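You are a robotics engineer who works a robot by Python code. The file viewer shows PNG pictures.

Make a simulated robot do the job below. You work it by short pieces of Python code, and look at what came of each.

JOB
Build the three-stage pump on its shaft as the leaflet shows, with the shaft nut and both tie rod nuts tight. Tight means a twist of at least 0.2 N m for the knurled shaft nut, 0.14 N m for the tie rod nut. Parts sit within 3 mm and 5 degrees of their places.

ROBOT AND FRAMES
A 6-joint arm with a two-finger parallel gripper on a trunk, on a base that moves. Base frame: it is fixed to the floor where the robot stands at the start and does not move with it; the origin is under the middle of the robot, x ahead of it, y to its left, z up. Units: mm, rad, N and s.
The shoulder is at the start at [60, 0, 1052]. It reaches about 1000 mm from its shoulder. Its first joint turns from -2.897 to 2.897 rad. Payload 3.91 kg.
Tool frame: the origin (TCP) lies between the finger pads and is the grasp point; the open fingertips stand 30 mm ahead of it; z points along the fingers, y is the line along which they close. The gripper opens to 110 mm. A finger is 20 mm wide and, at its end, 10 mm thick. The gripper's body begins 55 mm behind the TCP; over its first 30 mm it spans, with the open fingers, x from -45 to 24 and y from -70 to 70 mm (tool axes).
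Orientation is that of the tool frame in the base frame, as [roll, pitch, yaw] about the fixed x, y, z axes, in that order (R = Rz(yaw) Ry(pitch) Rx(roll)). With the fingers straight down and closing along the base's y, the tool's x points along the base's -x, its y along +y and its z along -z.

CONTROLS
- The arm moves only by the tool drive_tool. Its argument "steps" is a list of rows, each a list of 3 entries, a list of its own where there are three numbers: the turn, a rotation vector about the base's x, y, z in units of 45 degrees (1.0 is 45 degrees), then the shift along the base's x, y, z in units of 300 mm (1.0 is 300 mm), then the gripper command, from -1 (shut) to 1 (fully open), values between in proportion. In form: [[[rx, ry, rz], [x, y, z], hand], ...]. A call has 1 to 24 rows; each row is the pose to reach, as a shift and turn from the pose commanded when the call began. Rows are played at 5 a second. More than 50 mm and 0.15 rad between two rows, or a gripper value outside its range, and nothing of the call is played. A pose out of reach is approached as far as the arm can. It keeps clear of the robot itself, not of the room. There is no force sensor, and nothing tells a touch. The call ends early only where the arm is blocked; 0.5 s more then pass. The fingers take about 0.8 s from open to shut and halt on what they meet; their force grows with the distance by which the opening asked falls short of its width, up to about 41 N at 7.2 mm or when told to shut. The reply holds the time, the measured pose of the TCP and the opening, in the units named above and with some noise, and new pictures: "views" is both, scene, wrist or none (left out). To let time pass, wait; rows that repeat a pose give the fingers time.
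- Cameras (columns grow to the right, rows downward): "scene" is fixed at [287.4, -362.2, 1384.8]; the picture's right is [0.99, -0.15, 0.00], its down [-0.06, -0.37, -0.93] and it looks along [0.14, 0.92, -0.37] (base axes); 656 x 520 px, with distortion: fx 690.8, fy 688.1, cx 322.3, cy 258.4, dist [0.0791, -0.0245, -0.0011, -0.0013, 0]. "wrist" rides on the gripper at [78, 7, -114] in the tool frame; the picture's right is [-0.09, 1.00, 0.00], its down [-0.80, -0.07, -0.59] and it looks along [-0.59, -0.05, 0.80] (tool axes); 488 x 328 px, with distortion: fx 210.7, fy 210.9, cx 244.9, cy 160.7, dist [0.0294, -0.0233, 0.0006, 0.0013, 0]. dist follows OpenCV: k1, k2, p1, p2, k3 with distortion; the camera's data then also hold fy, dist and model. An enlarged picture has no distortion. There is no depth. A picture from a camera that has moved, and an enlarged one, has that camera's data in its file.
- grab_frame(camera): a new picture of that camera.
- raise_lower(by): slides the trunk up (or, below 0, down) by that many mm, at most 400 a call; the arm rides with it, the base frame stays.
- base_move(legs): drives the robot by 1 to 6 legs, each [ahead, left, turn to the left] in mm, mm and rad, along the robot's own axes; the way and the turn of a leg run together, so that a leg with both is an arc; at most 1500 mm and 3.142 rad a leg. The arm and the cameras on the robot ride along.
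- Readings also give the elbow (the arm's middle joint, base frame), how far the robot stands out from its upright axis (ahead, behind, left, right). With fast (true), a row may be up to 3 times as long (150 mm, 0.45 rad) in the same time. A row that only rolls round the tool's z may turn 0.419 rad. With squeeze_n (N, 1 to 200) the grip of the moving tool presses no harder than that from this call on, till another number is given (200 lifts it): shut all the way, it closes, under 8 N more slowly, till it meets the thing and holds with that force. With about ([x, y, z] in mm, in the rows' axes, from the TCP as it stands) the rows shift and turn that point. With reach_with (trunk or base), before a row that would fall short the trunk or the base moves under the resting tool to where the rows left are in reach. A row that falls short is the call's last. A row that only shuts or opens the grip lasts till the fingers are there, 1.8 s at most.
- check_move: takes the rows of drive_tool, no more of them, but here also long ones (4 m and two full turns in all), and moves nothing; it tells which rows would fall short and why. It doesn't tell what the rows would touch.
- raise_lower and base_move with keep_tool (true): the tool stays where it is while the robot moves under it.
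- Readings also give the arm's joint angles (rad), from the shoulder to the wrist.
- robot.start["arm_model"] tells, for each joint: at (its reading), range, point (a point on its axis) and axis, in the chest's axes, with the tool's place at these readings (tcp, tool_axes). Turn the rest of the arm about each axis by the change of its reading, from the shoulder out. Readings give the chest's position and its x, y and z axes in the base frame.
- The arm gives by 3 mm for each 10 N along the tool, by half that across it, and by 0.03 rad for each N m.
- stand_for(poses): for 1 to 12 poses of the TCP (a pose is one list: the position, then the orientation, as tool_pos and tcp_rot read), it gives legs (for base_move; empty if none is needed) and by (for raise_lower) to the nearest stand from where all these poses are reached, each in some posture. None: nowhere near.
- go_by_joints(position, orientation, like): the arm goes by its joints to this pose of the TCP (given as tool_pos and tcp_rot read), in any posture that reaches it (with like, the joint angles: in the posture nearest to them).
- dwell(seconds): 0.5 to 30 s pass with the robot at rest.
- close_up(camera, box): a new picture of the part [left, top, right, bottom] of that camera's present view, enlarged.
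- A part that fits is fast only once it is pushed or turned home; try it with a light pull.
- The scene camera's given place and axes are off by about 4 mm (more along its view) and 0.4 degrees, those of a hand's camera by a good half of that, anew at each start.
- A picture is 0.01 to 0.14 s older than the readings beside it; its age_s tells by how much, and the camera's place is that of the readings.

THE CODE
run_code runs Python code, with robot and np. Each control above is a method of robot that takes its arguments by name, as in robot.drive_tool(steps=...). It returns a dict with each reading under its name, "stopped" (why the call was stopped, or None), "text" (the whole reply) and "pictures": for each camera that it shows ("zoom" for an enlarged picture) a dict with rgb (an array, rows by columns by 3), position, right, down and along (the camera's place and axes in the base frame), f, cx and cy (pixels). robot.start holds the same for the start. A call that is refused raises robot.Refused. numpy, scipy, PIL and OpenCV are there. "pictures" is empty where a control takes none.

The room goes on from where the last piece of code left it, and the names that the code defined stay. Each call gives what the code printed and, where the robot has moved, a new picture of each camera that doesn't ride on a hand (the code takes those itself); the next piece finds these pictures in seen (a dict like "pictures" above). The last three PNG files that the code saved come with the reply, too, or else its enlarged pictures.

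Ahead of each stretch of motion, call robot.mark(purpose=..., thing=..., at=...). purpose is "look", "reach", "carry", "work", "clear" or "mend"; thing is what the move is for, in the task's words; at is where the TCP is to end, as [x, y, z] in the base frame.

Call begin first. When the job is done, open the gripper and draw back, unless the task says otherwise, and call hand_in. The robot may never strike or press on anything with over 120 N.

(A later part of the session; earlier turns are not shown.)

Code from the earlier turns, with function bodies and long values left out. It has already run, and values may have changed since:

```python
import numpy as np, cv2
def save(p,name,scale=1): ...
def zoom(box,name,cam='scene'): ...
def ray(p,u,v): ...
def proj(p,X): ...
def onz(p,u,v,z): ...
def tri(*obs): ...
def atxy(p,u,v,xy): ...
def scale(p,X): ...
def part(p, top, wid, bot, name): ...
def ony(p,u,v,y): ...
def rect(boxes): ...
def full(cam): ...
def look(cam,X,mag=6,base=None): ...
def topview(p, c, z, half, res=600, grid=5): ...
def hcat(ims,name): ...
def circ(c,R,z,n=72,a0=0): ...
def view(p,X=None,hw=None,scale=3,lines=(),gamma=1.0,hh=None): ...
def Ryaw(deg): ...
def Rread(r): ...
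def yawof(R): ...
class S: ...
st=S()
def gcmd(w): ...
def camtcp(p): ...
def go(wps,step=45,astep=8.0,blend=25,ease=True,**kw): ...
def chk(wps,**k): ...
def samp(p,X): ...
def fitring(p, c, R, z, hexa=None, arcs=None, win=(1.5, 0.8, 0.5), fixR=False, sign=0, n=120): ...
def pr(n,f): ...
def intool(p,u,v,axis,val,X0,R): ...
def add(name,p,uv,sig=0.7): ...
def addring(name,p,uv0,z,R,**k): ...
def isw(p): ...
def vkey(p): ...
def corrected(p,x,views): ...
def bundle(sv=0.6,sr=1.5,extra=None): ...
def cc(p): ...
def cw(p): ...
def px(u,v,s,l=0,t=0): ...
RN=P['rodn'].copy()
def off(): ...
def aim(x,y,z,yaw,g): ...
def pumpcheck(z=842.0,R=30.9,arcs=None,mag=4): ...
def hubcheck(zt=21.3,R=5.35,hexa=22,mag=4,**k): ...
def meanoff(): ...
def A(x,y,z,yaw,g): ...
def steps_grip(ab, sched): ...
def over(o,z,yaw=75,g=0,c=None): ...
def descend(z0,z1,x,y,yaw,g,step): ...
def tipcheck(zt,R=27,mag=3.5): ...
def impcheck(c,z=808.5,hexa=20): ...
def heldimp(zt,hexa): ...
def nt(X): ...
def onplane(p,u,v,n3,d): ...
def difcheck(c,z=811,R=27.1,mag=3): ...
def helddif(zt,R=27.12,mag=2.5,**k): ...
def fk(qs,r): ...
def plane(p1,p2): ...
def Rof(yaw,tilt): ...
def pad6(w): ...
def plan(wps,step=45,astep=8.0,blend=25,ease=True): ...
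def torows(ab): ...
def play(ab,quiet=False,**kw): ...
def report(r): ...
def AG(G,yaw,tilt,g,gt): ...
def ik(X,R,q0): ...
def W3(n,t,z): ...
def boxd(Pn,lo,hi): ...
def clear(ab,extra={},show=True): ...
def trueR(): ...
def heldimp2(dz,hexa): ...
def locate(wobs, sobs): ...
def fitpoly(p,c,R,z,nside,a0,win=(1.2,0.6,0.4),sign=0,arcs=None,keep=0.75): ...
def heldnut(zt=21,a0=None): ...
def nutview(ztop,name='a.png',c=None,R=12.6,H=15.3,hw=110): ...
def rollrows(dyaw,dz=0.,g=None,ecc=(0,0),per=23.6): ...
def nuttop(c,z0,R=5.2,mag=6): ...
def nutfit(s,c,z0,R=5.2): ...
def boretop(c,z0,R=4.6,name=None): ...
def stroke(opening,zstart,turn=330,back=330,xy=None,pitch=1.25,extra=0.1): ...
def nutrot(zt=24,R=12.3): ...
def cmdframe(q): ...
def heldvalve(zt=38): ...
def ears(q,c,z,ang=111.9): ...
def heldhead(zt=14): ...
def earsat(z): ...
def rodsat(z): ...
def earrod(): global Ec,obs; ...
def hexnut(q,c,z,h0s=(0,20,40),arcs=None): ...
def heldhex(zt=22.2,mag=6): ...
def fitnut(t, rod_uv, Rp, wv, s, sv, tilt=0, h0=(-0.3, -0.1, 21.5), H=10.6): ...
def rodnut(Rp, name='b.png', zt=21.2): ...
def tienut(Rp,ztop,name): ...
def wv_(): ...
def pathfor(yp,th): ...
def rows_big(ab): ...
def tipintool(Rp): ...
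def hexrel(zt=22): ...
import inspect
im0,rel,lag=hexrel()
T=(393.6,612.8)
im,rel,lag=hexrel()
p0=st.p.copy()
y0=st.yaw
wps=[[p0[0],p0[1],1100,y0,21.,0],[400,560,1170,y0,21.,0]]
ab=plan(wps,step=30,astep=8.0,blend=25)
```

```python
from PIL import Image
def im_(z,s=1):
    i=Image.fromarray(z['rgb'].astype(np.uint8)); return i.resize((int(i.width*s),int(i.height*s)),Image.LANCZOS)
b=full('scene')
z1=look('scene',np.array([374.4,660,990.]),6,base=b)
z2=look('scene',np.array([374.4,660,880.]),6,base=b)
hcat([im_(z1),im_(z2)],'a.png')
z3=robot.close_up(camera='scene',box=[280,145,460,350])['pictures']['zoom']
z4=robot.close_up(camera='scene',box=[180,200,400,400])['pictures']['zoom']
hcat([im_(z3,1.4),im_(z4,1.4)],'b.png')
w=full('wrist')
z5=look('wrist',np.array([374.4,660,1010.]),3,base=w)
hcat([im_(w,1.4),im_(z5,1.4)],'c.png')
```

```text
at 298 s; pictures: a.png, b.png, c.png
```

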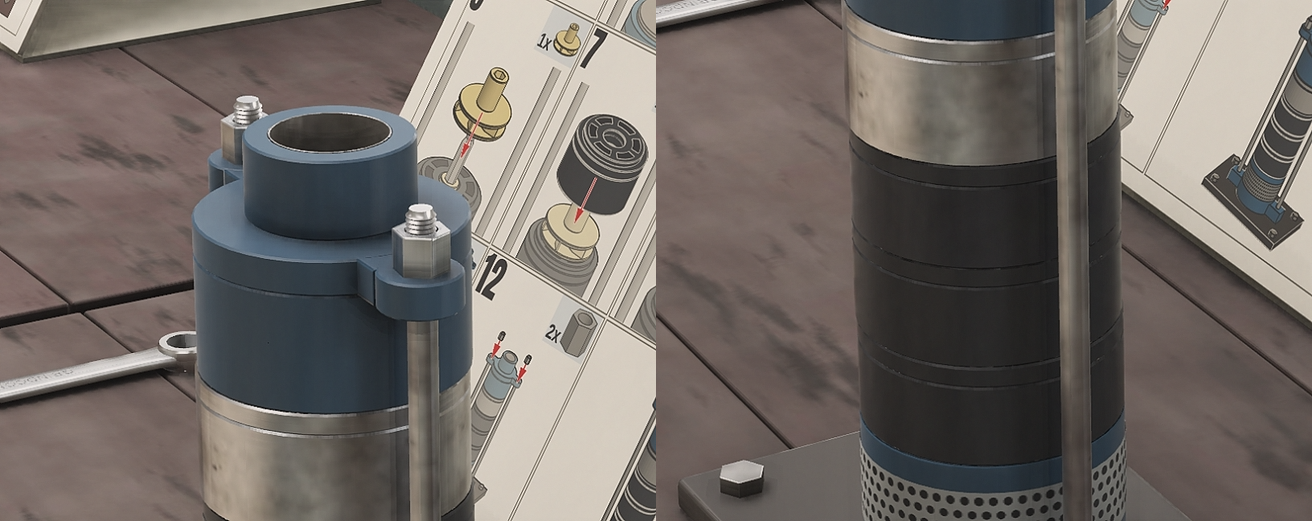

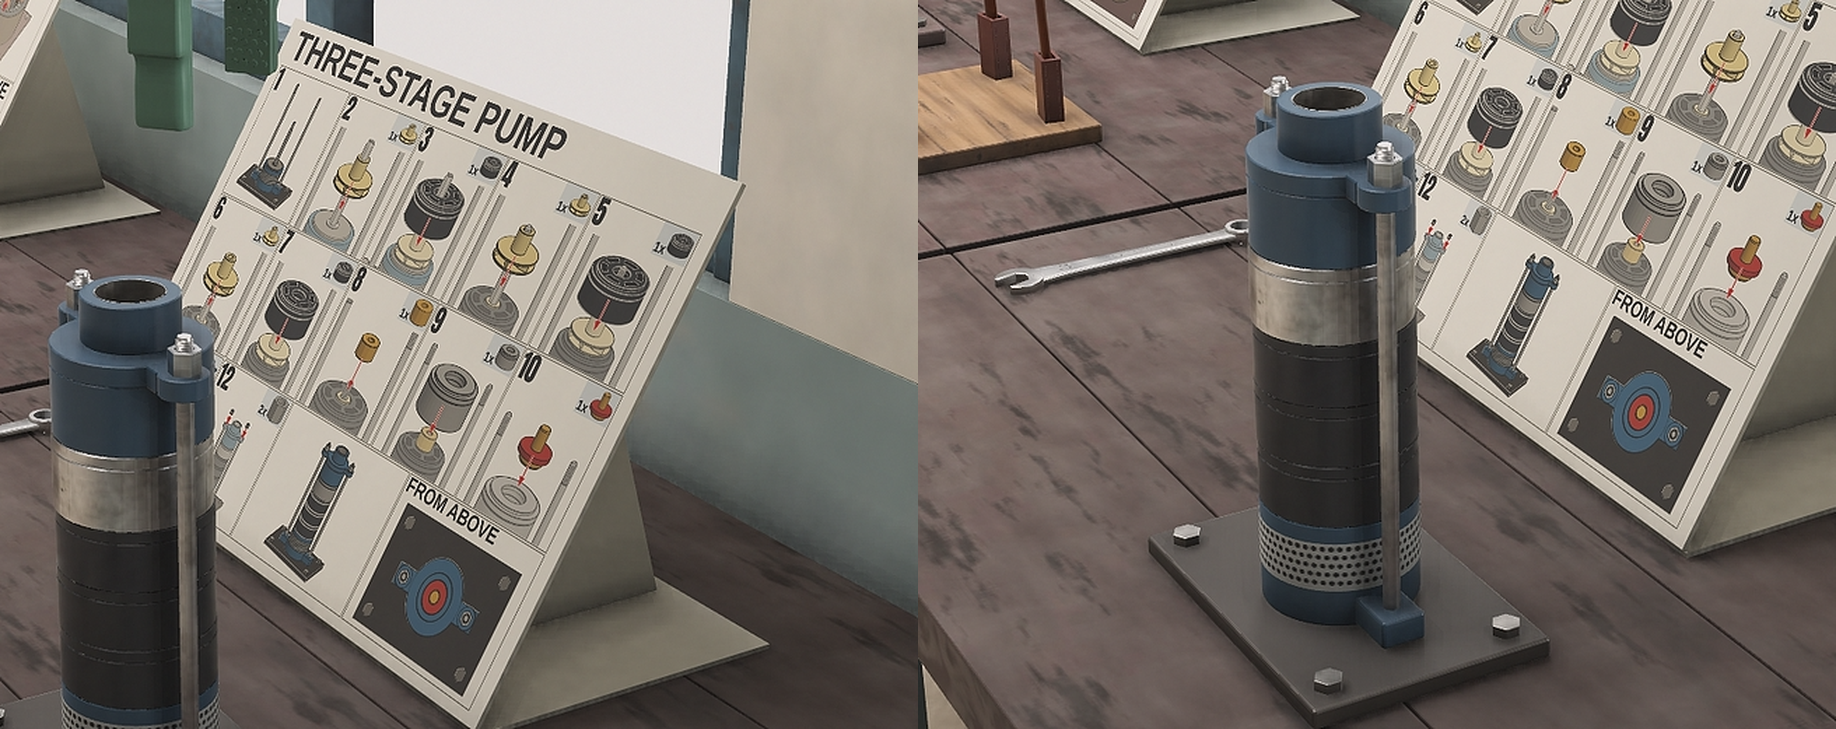

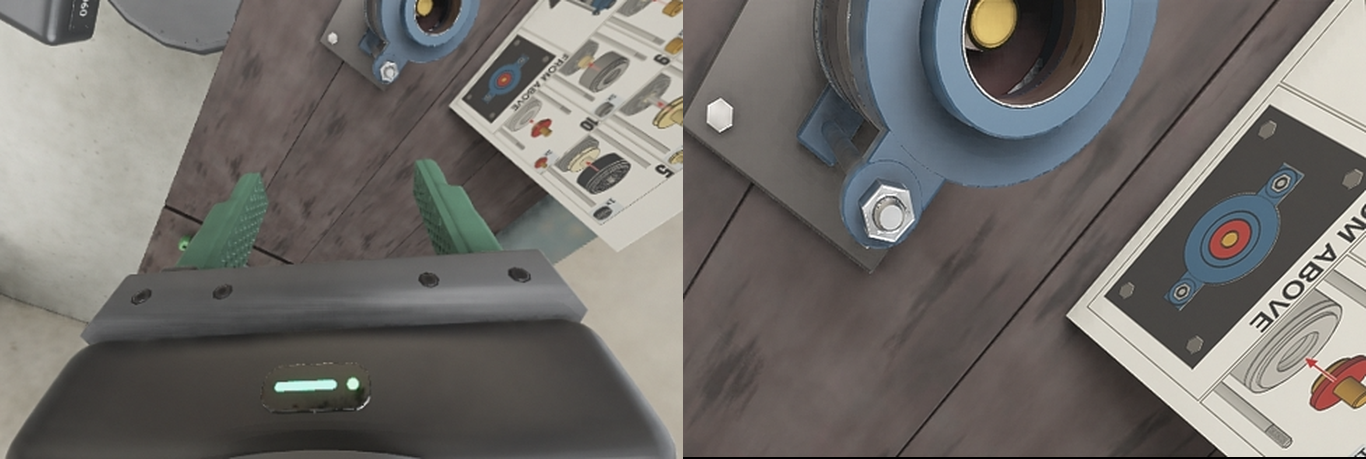

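```python
t=cw(z5)
rgb=z5['rgb'].astype(int)
m=(rgb[...,0]>150)&(rgb[...,1]>125)&(rgb[...,2]<110)&(rgb[...,0]-rgb[...,2]>60)
m[60:]=False; m[:,:180]=False; m[:,300:]=False
vv,uu=np.nonzero(m); u,v=uu.mean(),vv.mean(); print(u,v,len(uu),uu.min(),uu.max(),vv.min(),vv.max())
d=np.array(t['along'])+np.array(t['right'])*(u-t['cx'])/t['f']+np.array(t['down'])*(v-t['cy'])/t['f']
C=np.array(t['position'])
for z in (1015,1005,995,990,985,980,975):
    X=C+d*(z-C[2])/d[2]; print(z,np.round(X[:2]-[374.4,660],1))
print('near rod tip px',proj(t,np.array([392.8,613.6,1023.5])))
```

```text
222.6209677419355 11.026209677419354 496 206 235 0 33
1015 [-6.3 -4. ]
1005 [-5.1 -2.1]
995 [-3.8 -0.3]
990 [-3.2  0.7]
985 [-2.5  1.6]
980 [-1.9  2.5]
975 [-1.3  3.4]
near rod tip px [[150.56 158.23]]
at 298 s; pictures: none, as the robot has not moved
```

```python
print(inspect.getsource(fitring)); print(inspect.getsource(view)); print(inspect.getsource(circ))
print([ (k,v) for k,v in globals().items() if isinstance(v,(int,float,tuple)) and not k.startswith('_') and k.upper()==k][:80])
z6=look('wrist',np.array([374.4,660,1020.]),5,base=w)
im_(z6,2.5).save('a.png')
```

```text
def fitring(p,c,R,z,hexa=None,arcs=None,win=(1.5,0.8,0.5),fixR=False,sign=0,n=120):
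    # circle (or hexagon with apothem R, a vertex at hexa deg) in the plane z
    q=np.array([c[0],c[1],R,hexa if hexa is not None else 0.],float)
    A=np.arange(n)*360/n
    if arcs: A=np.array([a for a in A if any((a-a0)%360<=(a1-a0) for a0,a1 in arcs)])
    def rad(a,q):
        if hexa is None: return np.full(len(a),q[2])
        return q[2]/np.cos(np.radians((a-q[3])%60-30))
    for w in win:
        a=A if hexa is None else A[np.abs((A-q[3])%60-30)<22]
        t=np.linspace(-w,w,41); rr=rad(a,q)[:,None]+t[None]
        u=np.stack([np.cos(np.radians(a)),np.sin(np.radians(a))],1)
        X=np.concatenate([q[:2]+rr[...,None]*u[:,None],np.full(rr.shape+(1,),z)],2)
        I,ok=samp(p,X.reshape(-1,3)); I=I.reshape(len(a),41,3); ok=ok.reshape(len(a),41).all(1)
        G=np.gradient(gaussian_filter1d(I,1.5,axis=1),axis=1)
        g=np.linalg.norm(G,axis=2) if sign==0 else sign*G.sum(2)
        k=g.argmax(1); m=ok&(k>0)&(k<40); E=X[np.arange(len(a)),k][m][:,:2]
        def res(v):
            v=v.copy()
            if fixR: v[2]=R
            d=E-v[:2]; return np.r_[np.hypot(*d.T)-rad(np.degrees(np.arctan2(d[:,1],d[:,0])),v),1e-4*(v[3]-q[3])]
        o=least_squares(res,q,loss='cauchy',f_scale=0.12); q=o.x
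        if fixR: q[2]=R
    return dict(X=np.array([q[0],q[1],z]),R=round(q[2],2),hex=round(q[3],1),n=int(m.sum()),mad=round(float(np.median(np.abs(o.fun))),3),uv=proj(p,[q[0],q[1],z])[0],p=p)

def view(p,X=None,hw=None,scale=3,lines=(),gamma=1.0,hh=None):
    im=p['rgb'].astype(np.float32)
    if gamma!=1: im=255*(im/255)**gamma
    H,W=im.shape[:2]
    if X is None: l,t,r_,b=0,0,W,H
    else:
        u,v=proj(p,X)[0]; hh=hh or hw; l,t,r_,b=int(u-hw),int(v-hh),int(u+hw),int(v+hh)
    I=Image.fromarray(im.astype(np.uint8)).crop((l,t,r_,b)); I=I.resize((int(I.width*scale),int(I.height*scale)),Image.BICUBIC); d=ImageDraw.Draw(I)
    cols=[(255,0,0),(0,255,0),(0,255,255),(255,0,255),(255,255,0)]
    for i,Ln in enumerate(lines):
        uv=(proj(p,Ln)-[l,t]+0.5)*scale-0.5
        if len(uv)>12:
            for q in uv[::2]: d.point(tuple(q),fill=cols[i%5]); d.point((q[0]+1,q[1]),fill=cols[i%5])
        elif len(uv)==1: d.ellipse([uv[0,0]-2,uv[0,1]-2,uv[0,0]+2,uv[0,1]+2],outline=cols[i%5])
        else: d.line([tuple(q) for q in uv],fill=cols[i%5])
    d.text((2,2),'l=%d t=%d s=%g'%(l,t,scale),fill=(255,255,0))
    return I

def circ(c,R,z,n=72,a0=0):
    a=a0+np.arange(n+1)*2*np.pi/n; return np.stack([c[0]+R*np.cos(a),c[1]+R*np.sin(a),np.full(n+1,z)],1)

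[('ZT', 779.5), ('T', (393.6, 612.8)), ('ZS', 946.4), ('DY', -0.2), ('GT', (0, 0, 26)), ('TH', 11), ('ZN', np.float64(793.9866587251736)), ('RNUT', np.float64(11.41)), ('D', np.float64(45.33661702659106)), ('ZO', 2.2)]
at 298 s; pictures: a.png
```

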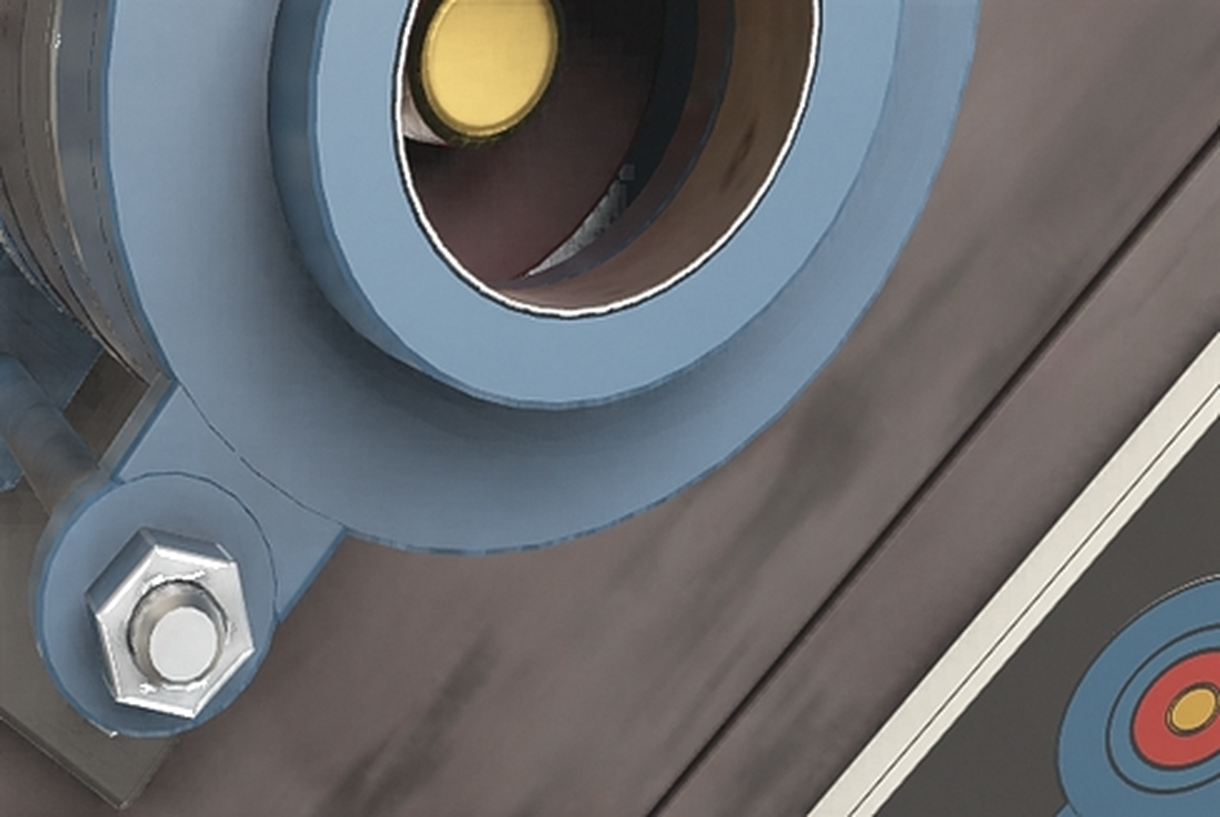

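```python
t=cw(z6); C=np.array(t['position'])
def back(uv,z):
    uv=np.atleast_2d(np.array(uv,float)); uv=(uv+0.5)/2.5-0.5
    d=np.array(t['along'])[None]+np.outer((uv[:,0]-t['cx'])/t['f'],t['right'])+np.outer((uv[:,1]-t['cy'])/t['f'],t['down'])
    return C+d*((z-C[2])/d[:,2:3])
def cf(P):
    A_=np.c_[2*P[:,:2],np.ones(len(P))]; s=np.linalg.lstsq(A_,(P[:,:2]**2).sum(1),rcond=None)[0]; return s[:2],np.sqrt(s[2]+s[0]**2+s[1]**2)
c,R_=cf(back([(412,10),(398,110),(420,220),(480,290),(570,315),(680,282),(770,185),(817,40)],1029.7)); 
f=fitring(t,c,R_,1029.7,win=(1.0,0.5),sign=0); print('bore',c,R_,f['X'],f['R'],f['mad'])
c0=f['X'][:2]
stem=[(440,8),(424,65),(440,118),(478,137),(525,115),(555,55),(548,5)]
disc=[(520,277),(570,240),(610,190),(645,120),(662,40)]
for z in (1005,1000,995,990,985):
    c,R_=cf(back(stem,z)); print('stem',z,np.round(c-c0,1),round(R_,2))
for z in (975,970,965,960):
    c,R_=cf(back(disc,z)); print('disc',z,np.round(c-c0,1),round(R_,2))
print(C)
```

```text
bore [372.92 659.81] 16.117310662565444 [ 373.03  659.63 1029.7 ] 15.82 0.087
stem 1005 [-3.  -2.4] 5.6
stem 1000 [-2.3 -1.5] 5.7
stem 995 [-1.7 -0.6] 5.8
stem 990 [-1.   0.3] 5.9
stem 985 [-0.4  1.3] 6.0
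disc 975 [-0.1  0.4] 18.96
disc 970 [0.5 1.2] 19.27
disc 965 [1.2 2.1] 19.58
disc 960 [1.8 3. ] 19.88
[ 334.23  605.92 1284.38]
at 298 s; pictures: none, as the robot has not moved
```

Request:
hand_in()

```text
Handed in.
```

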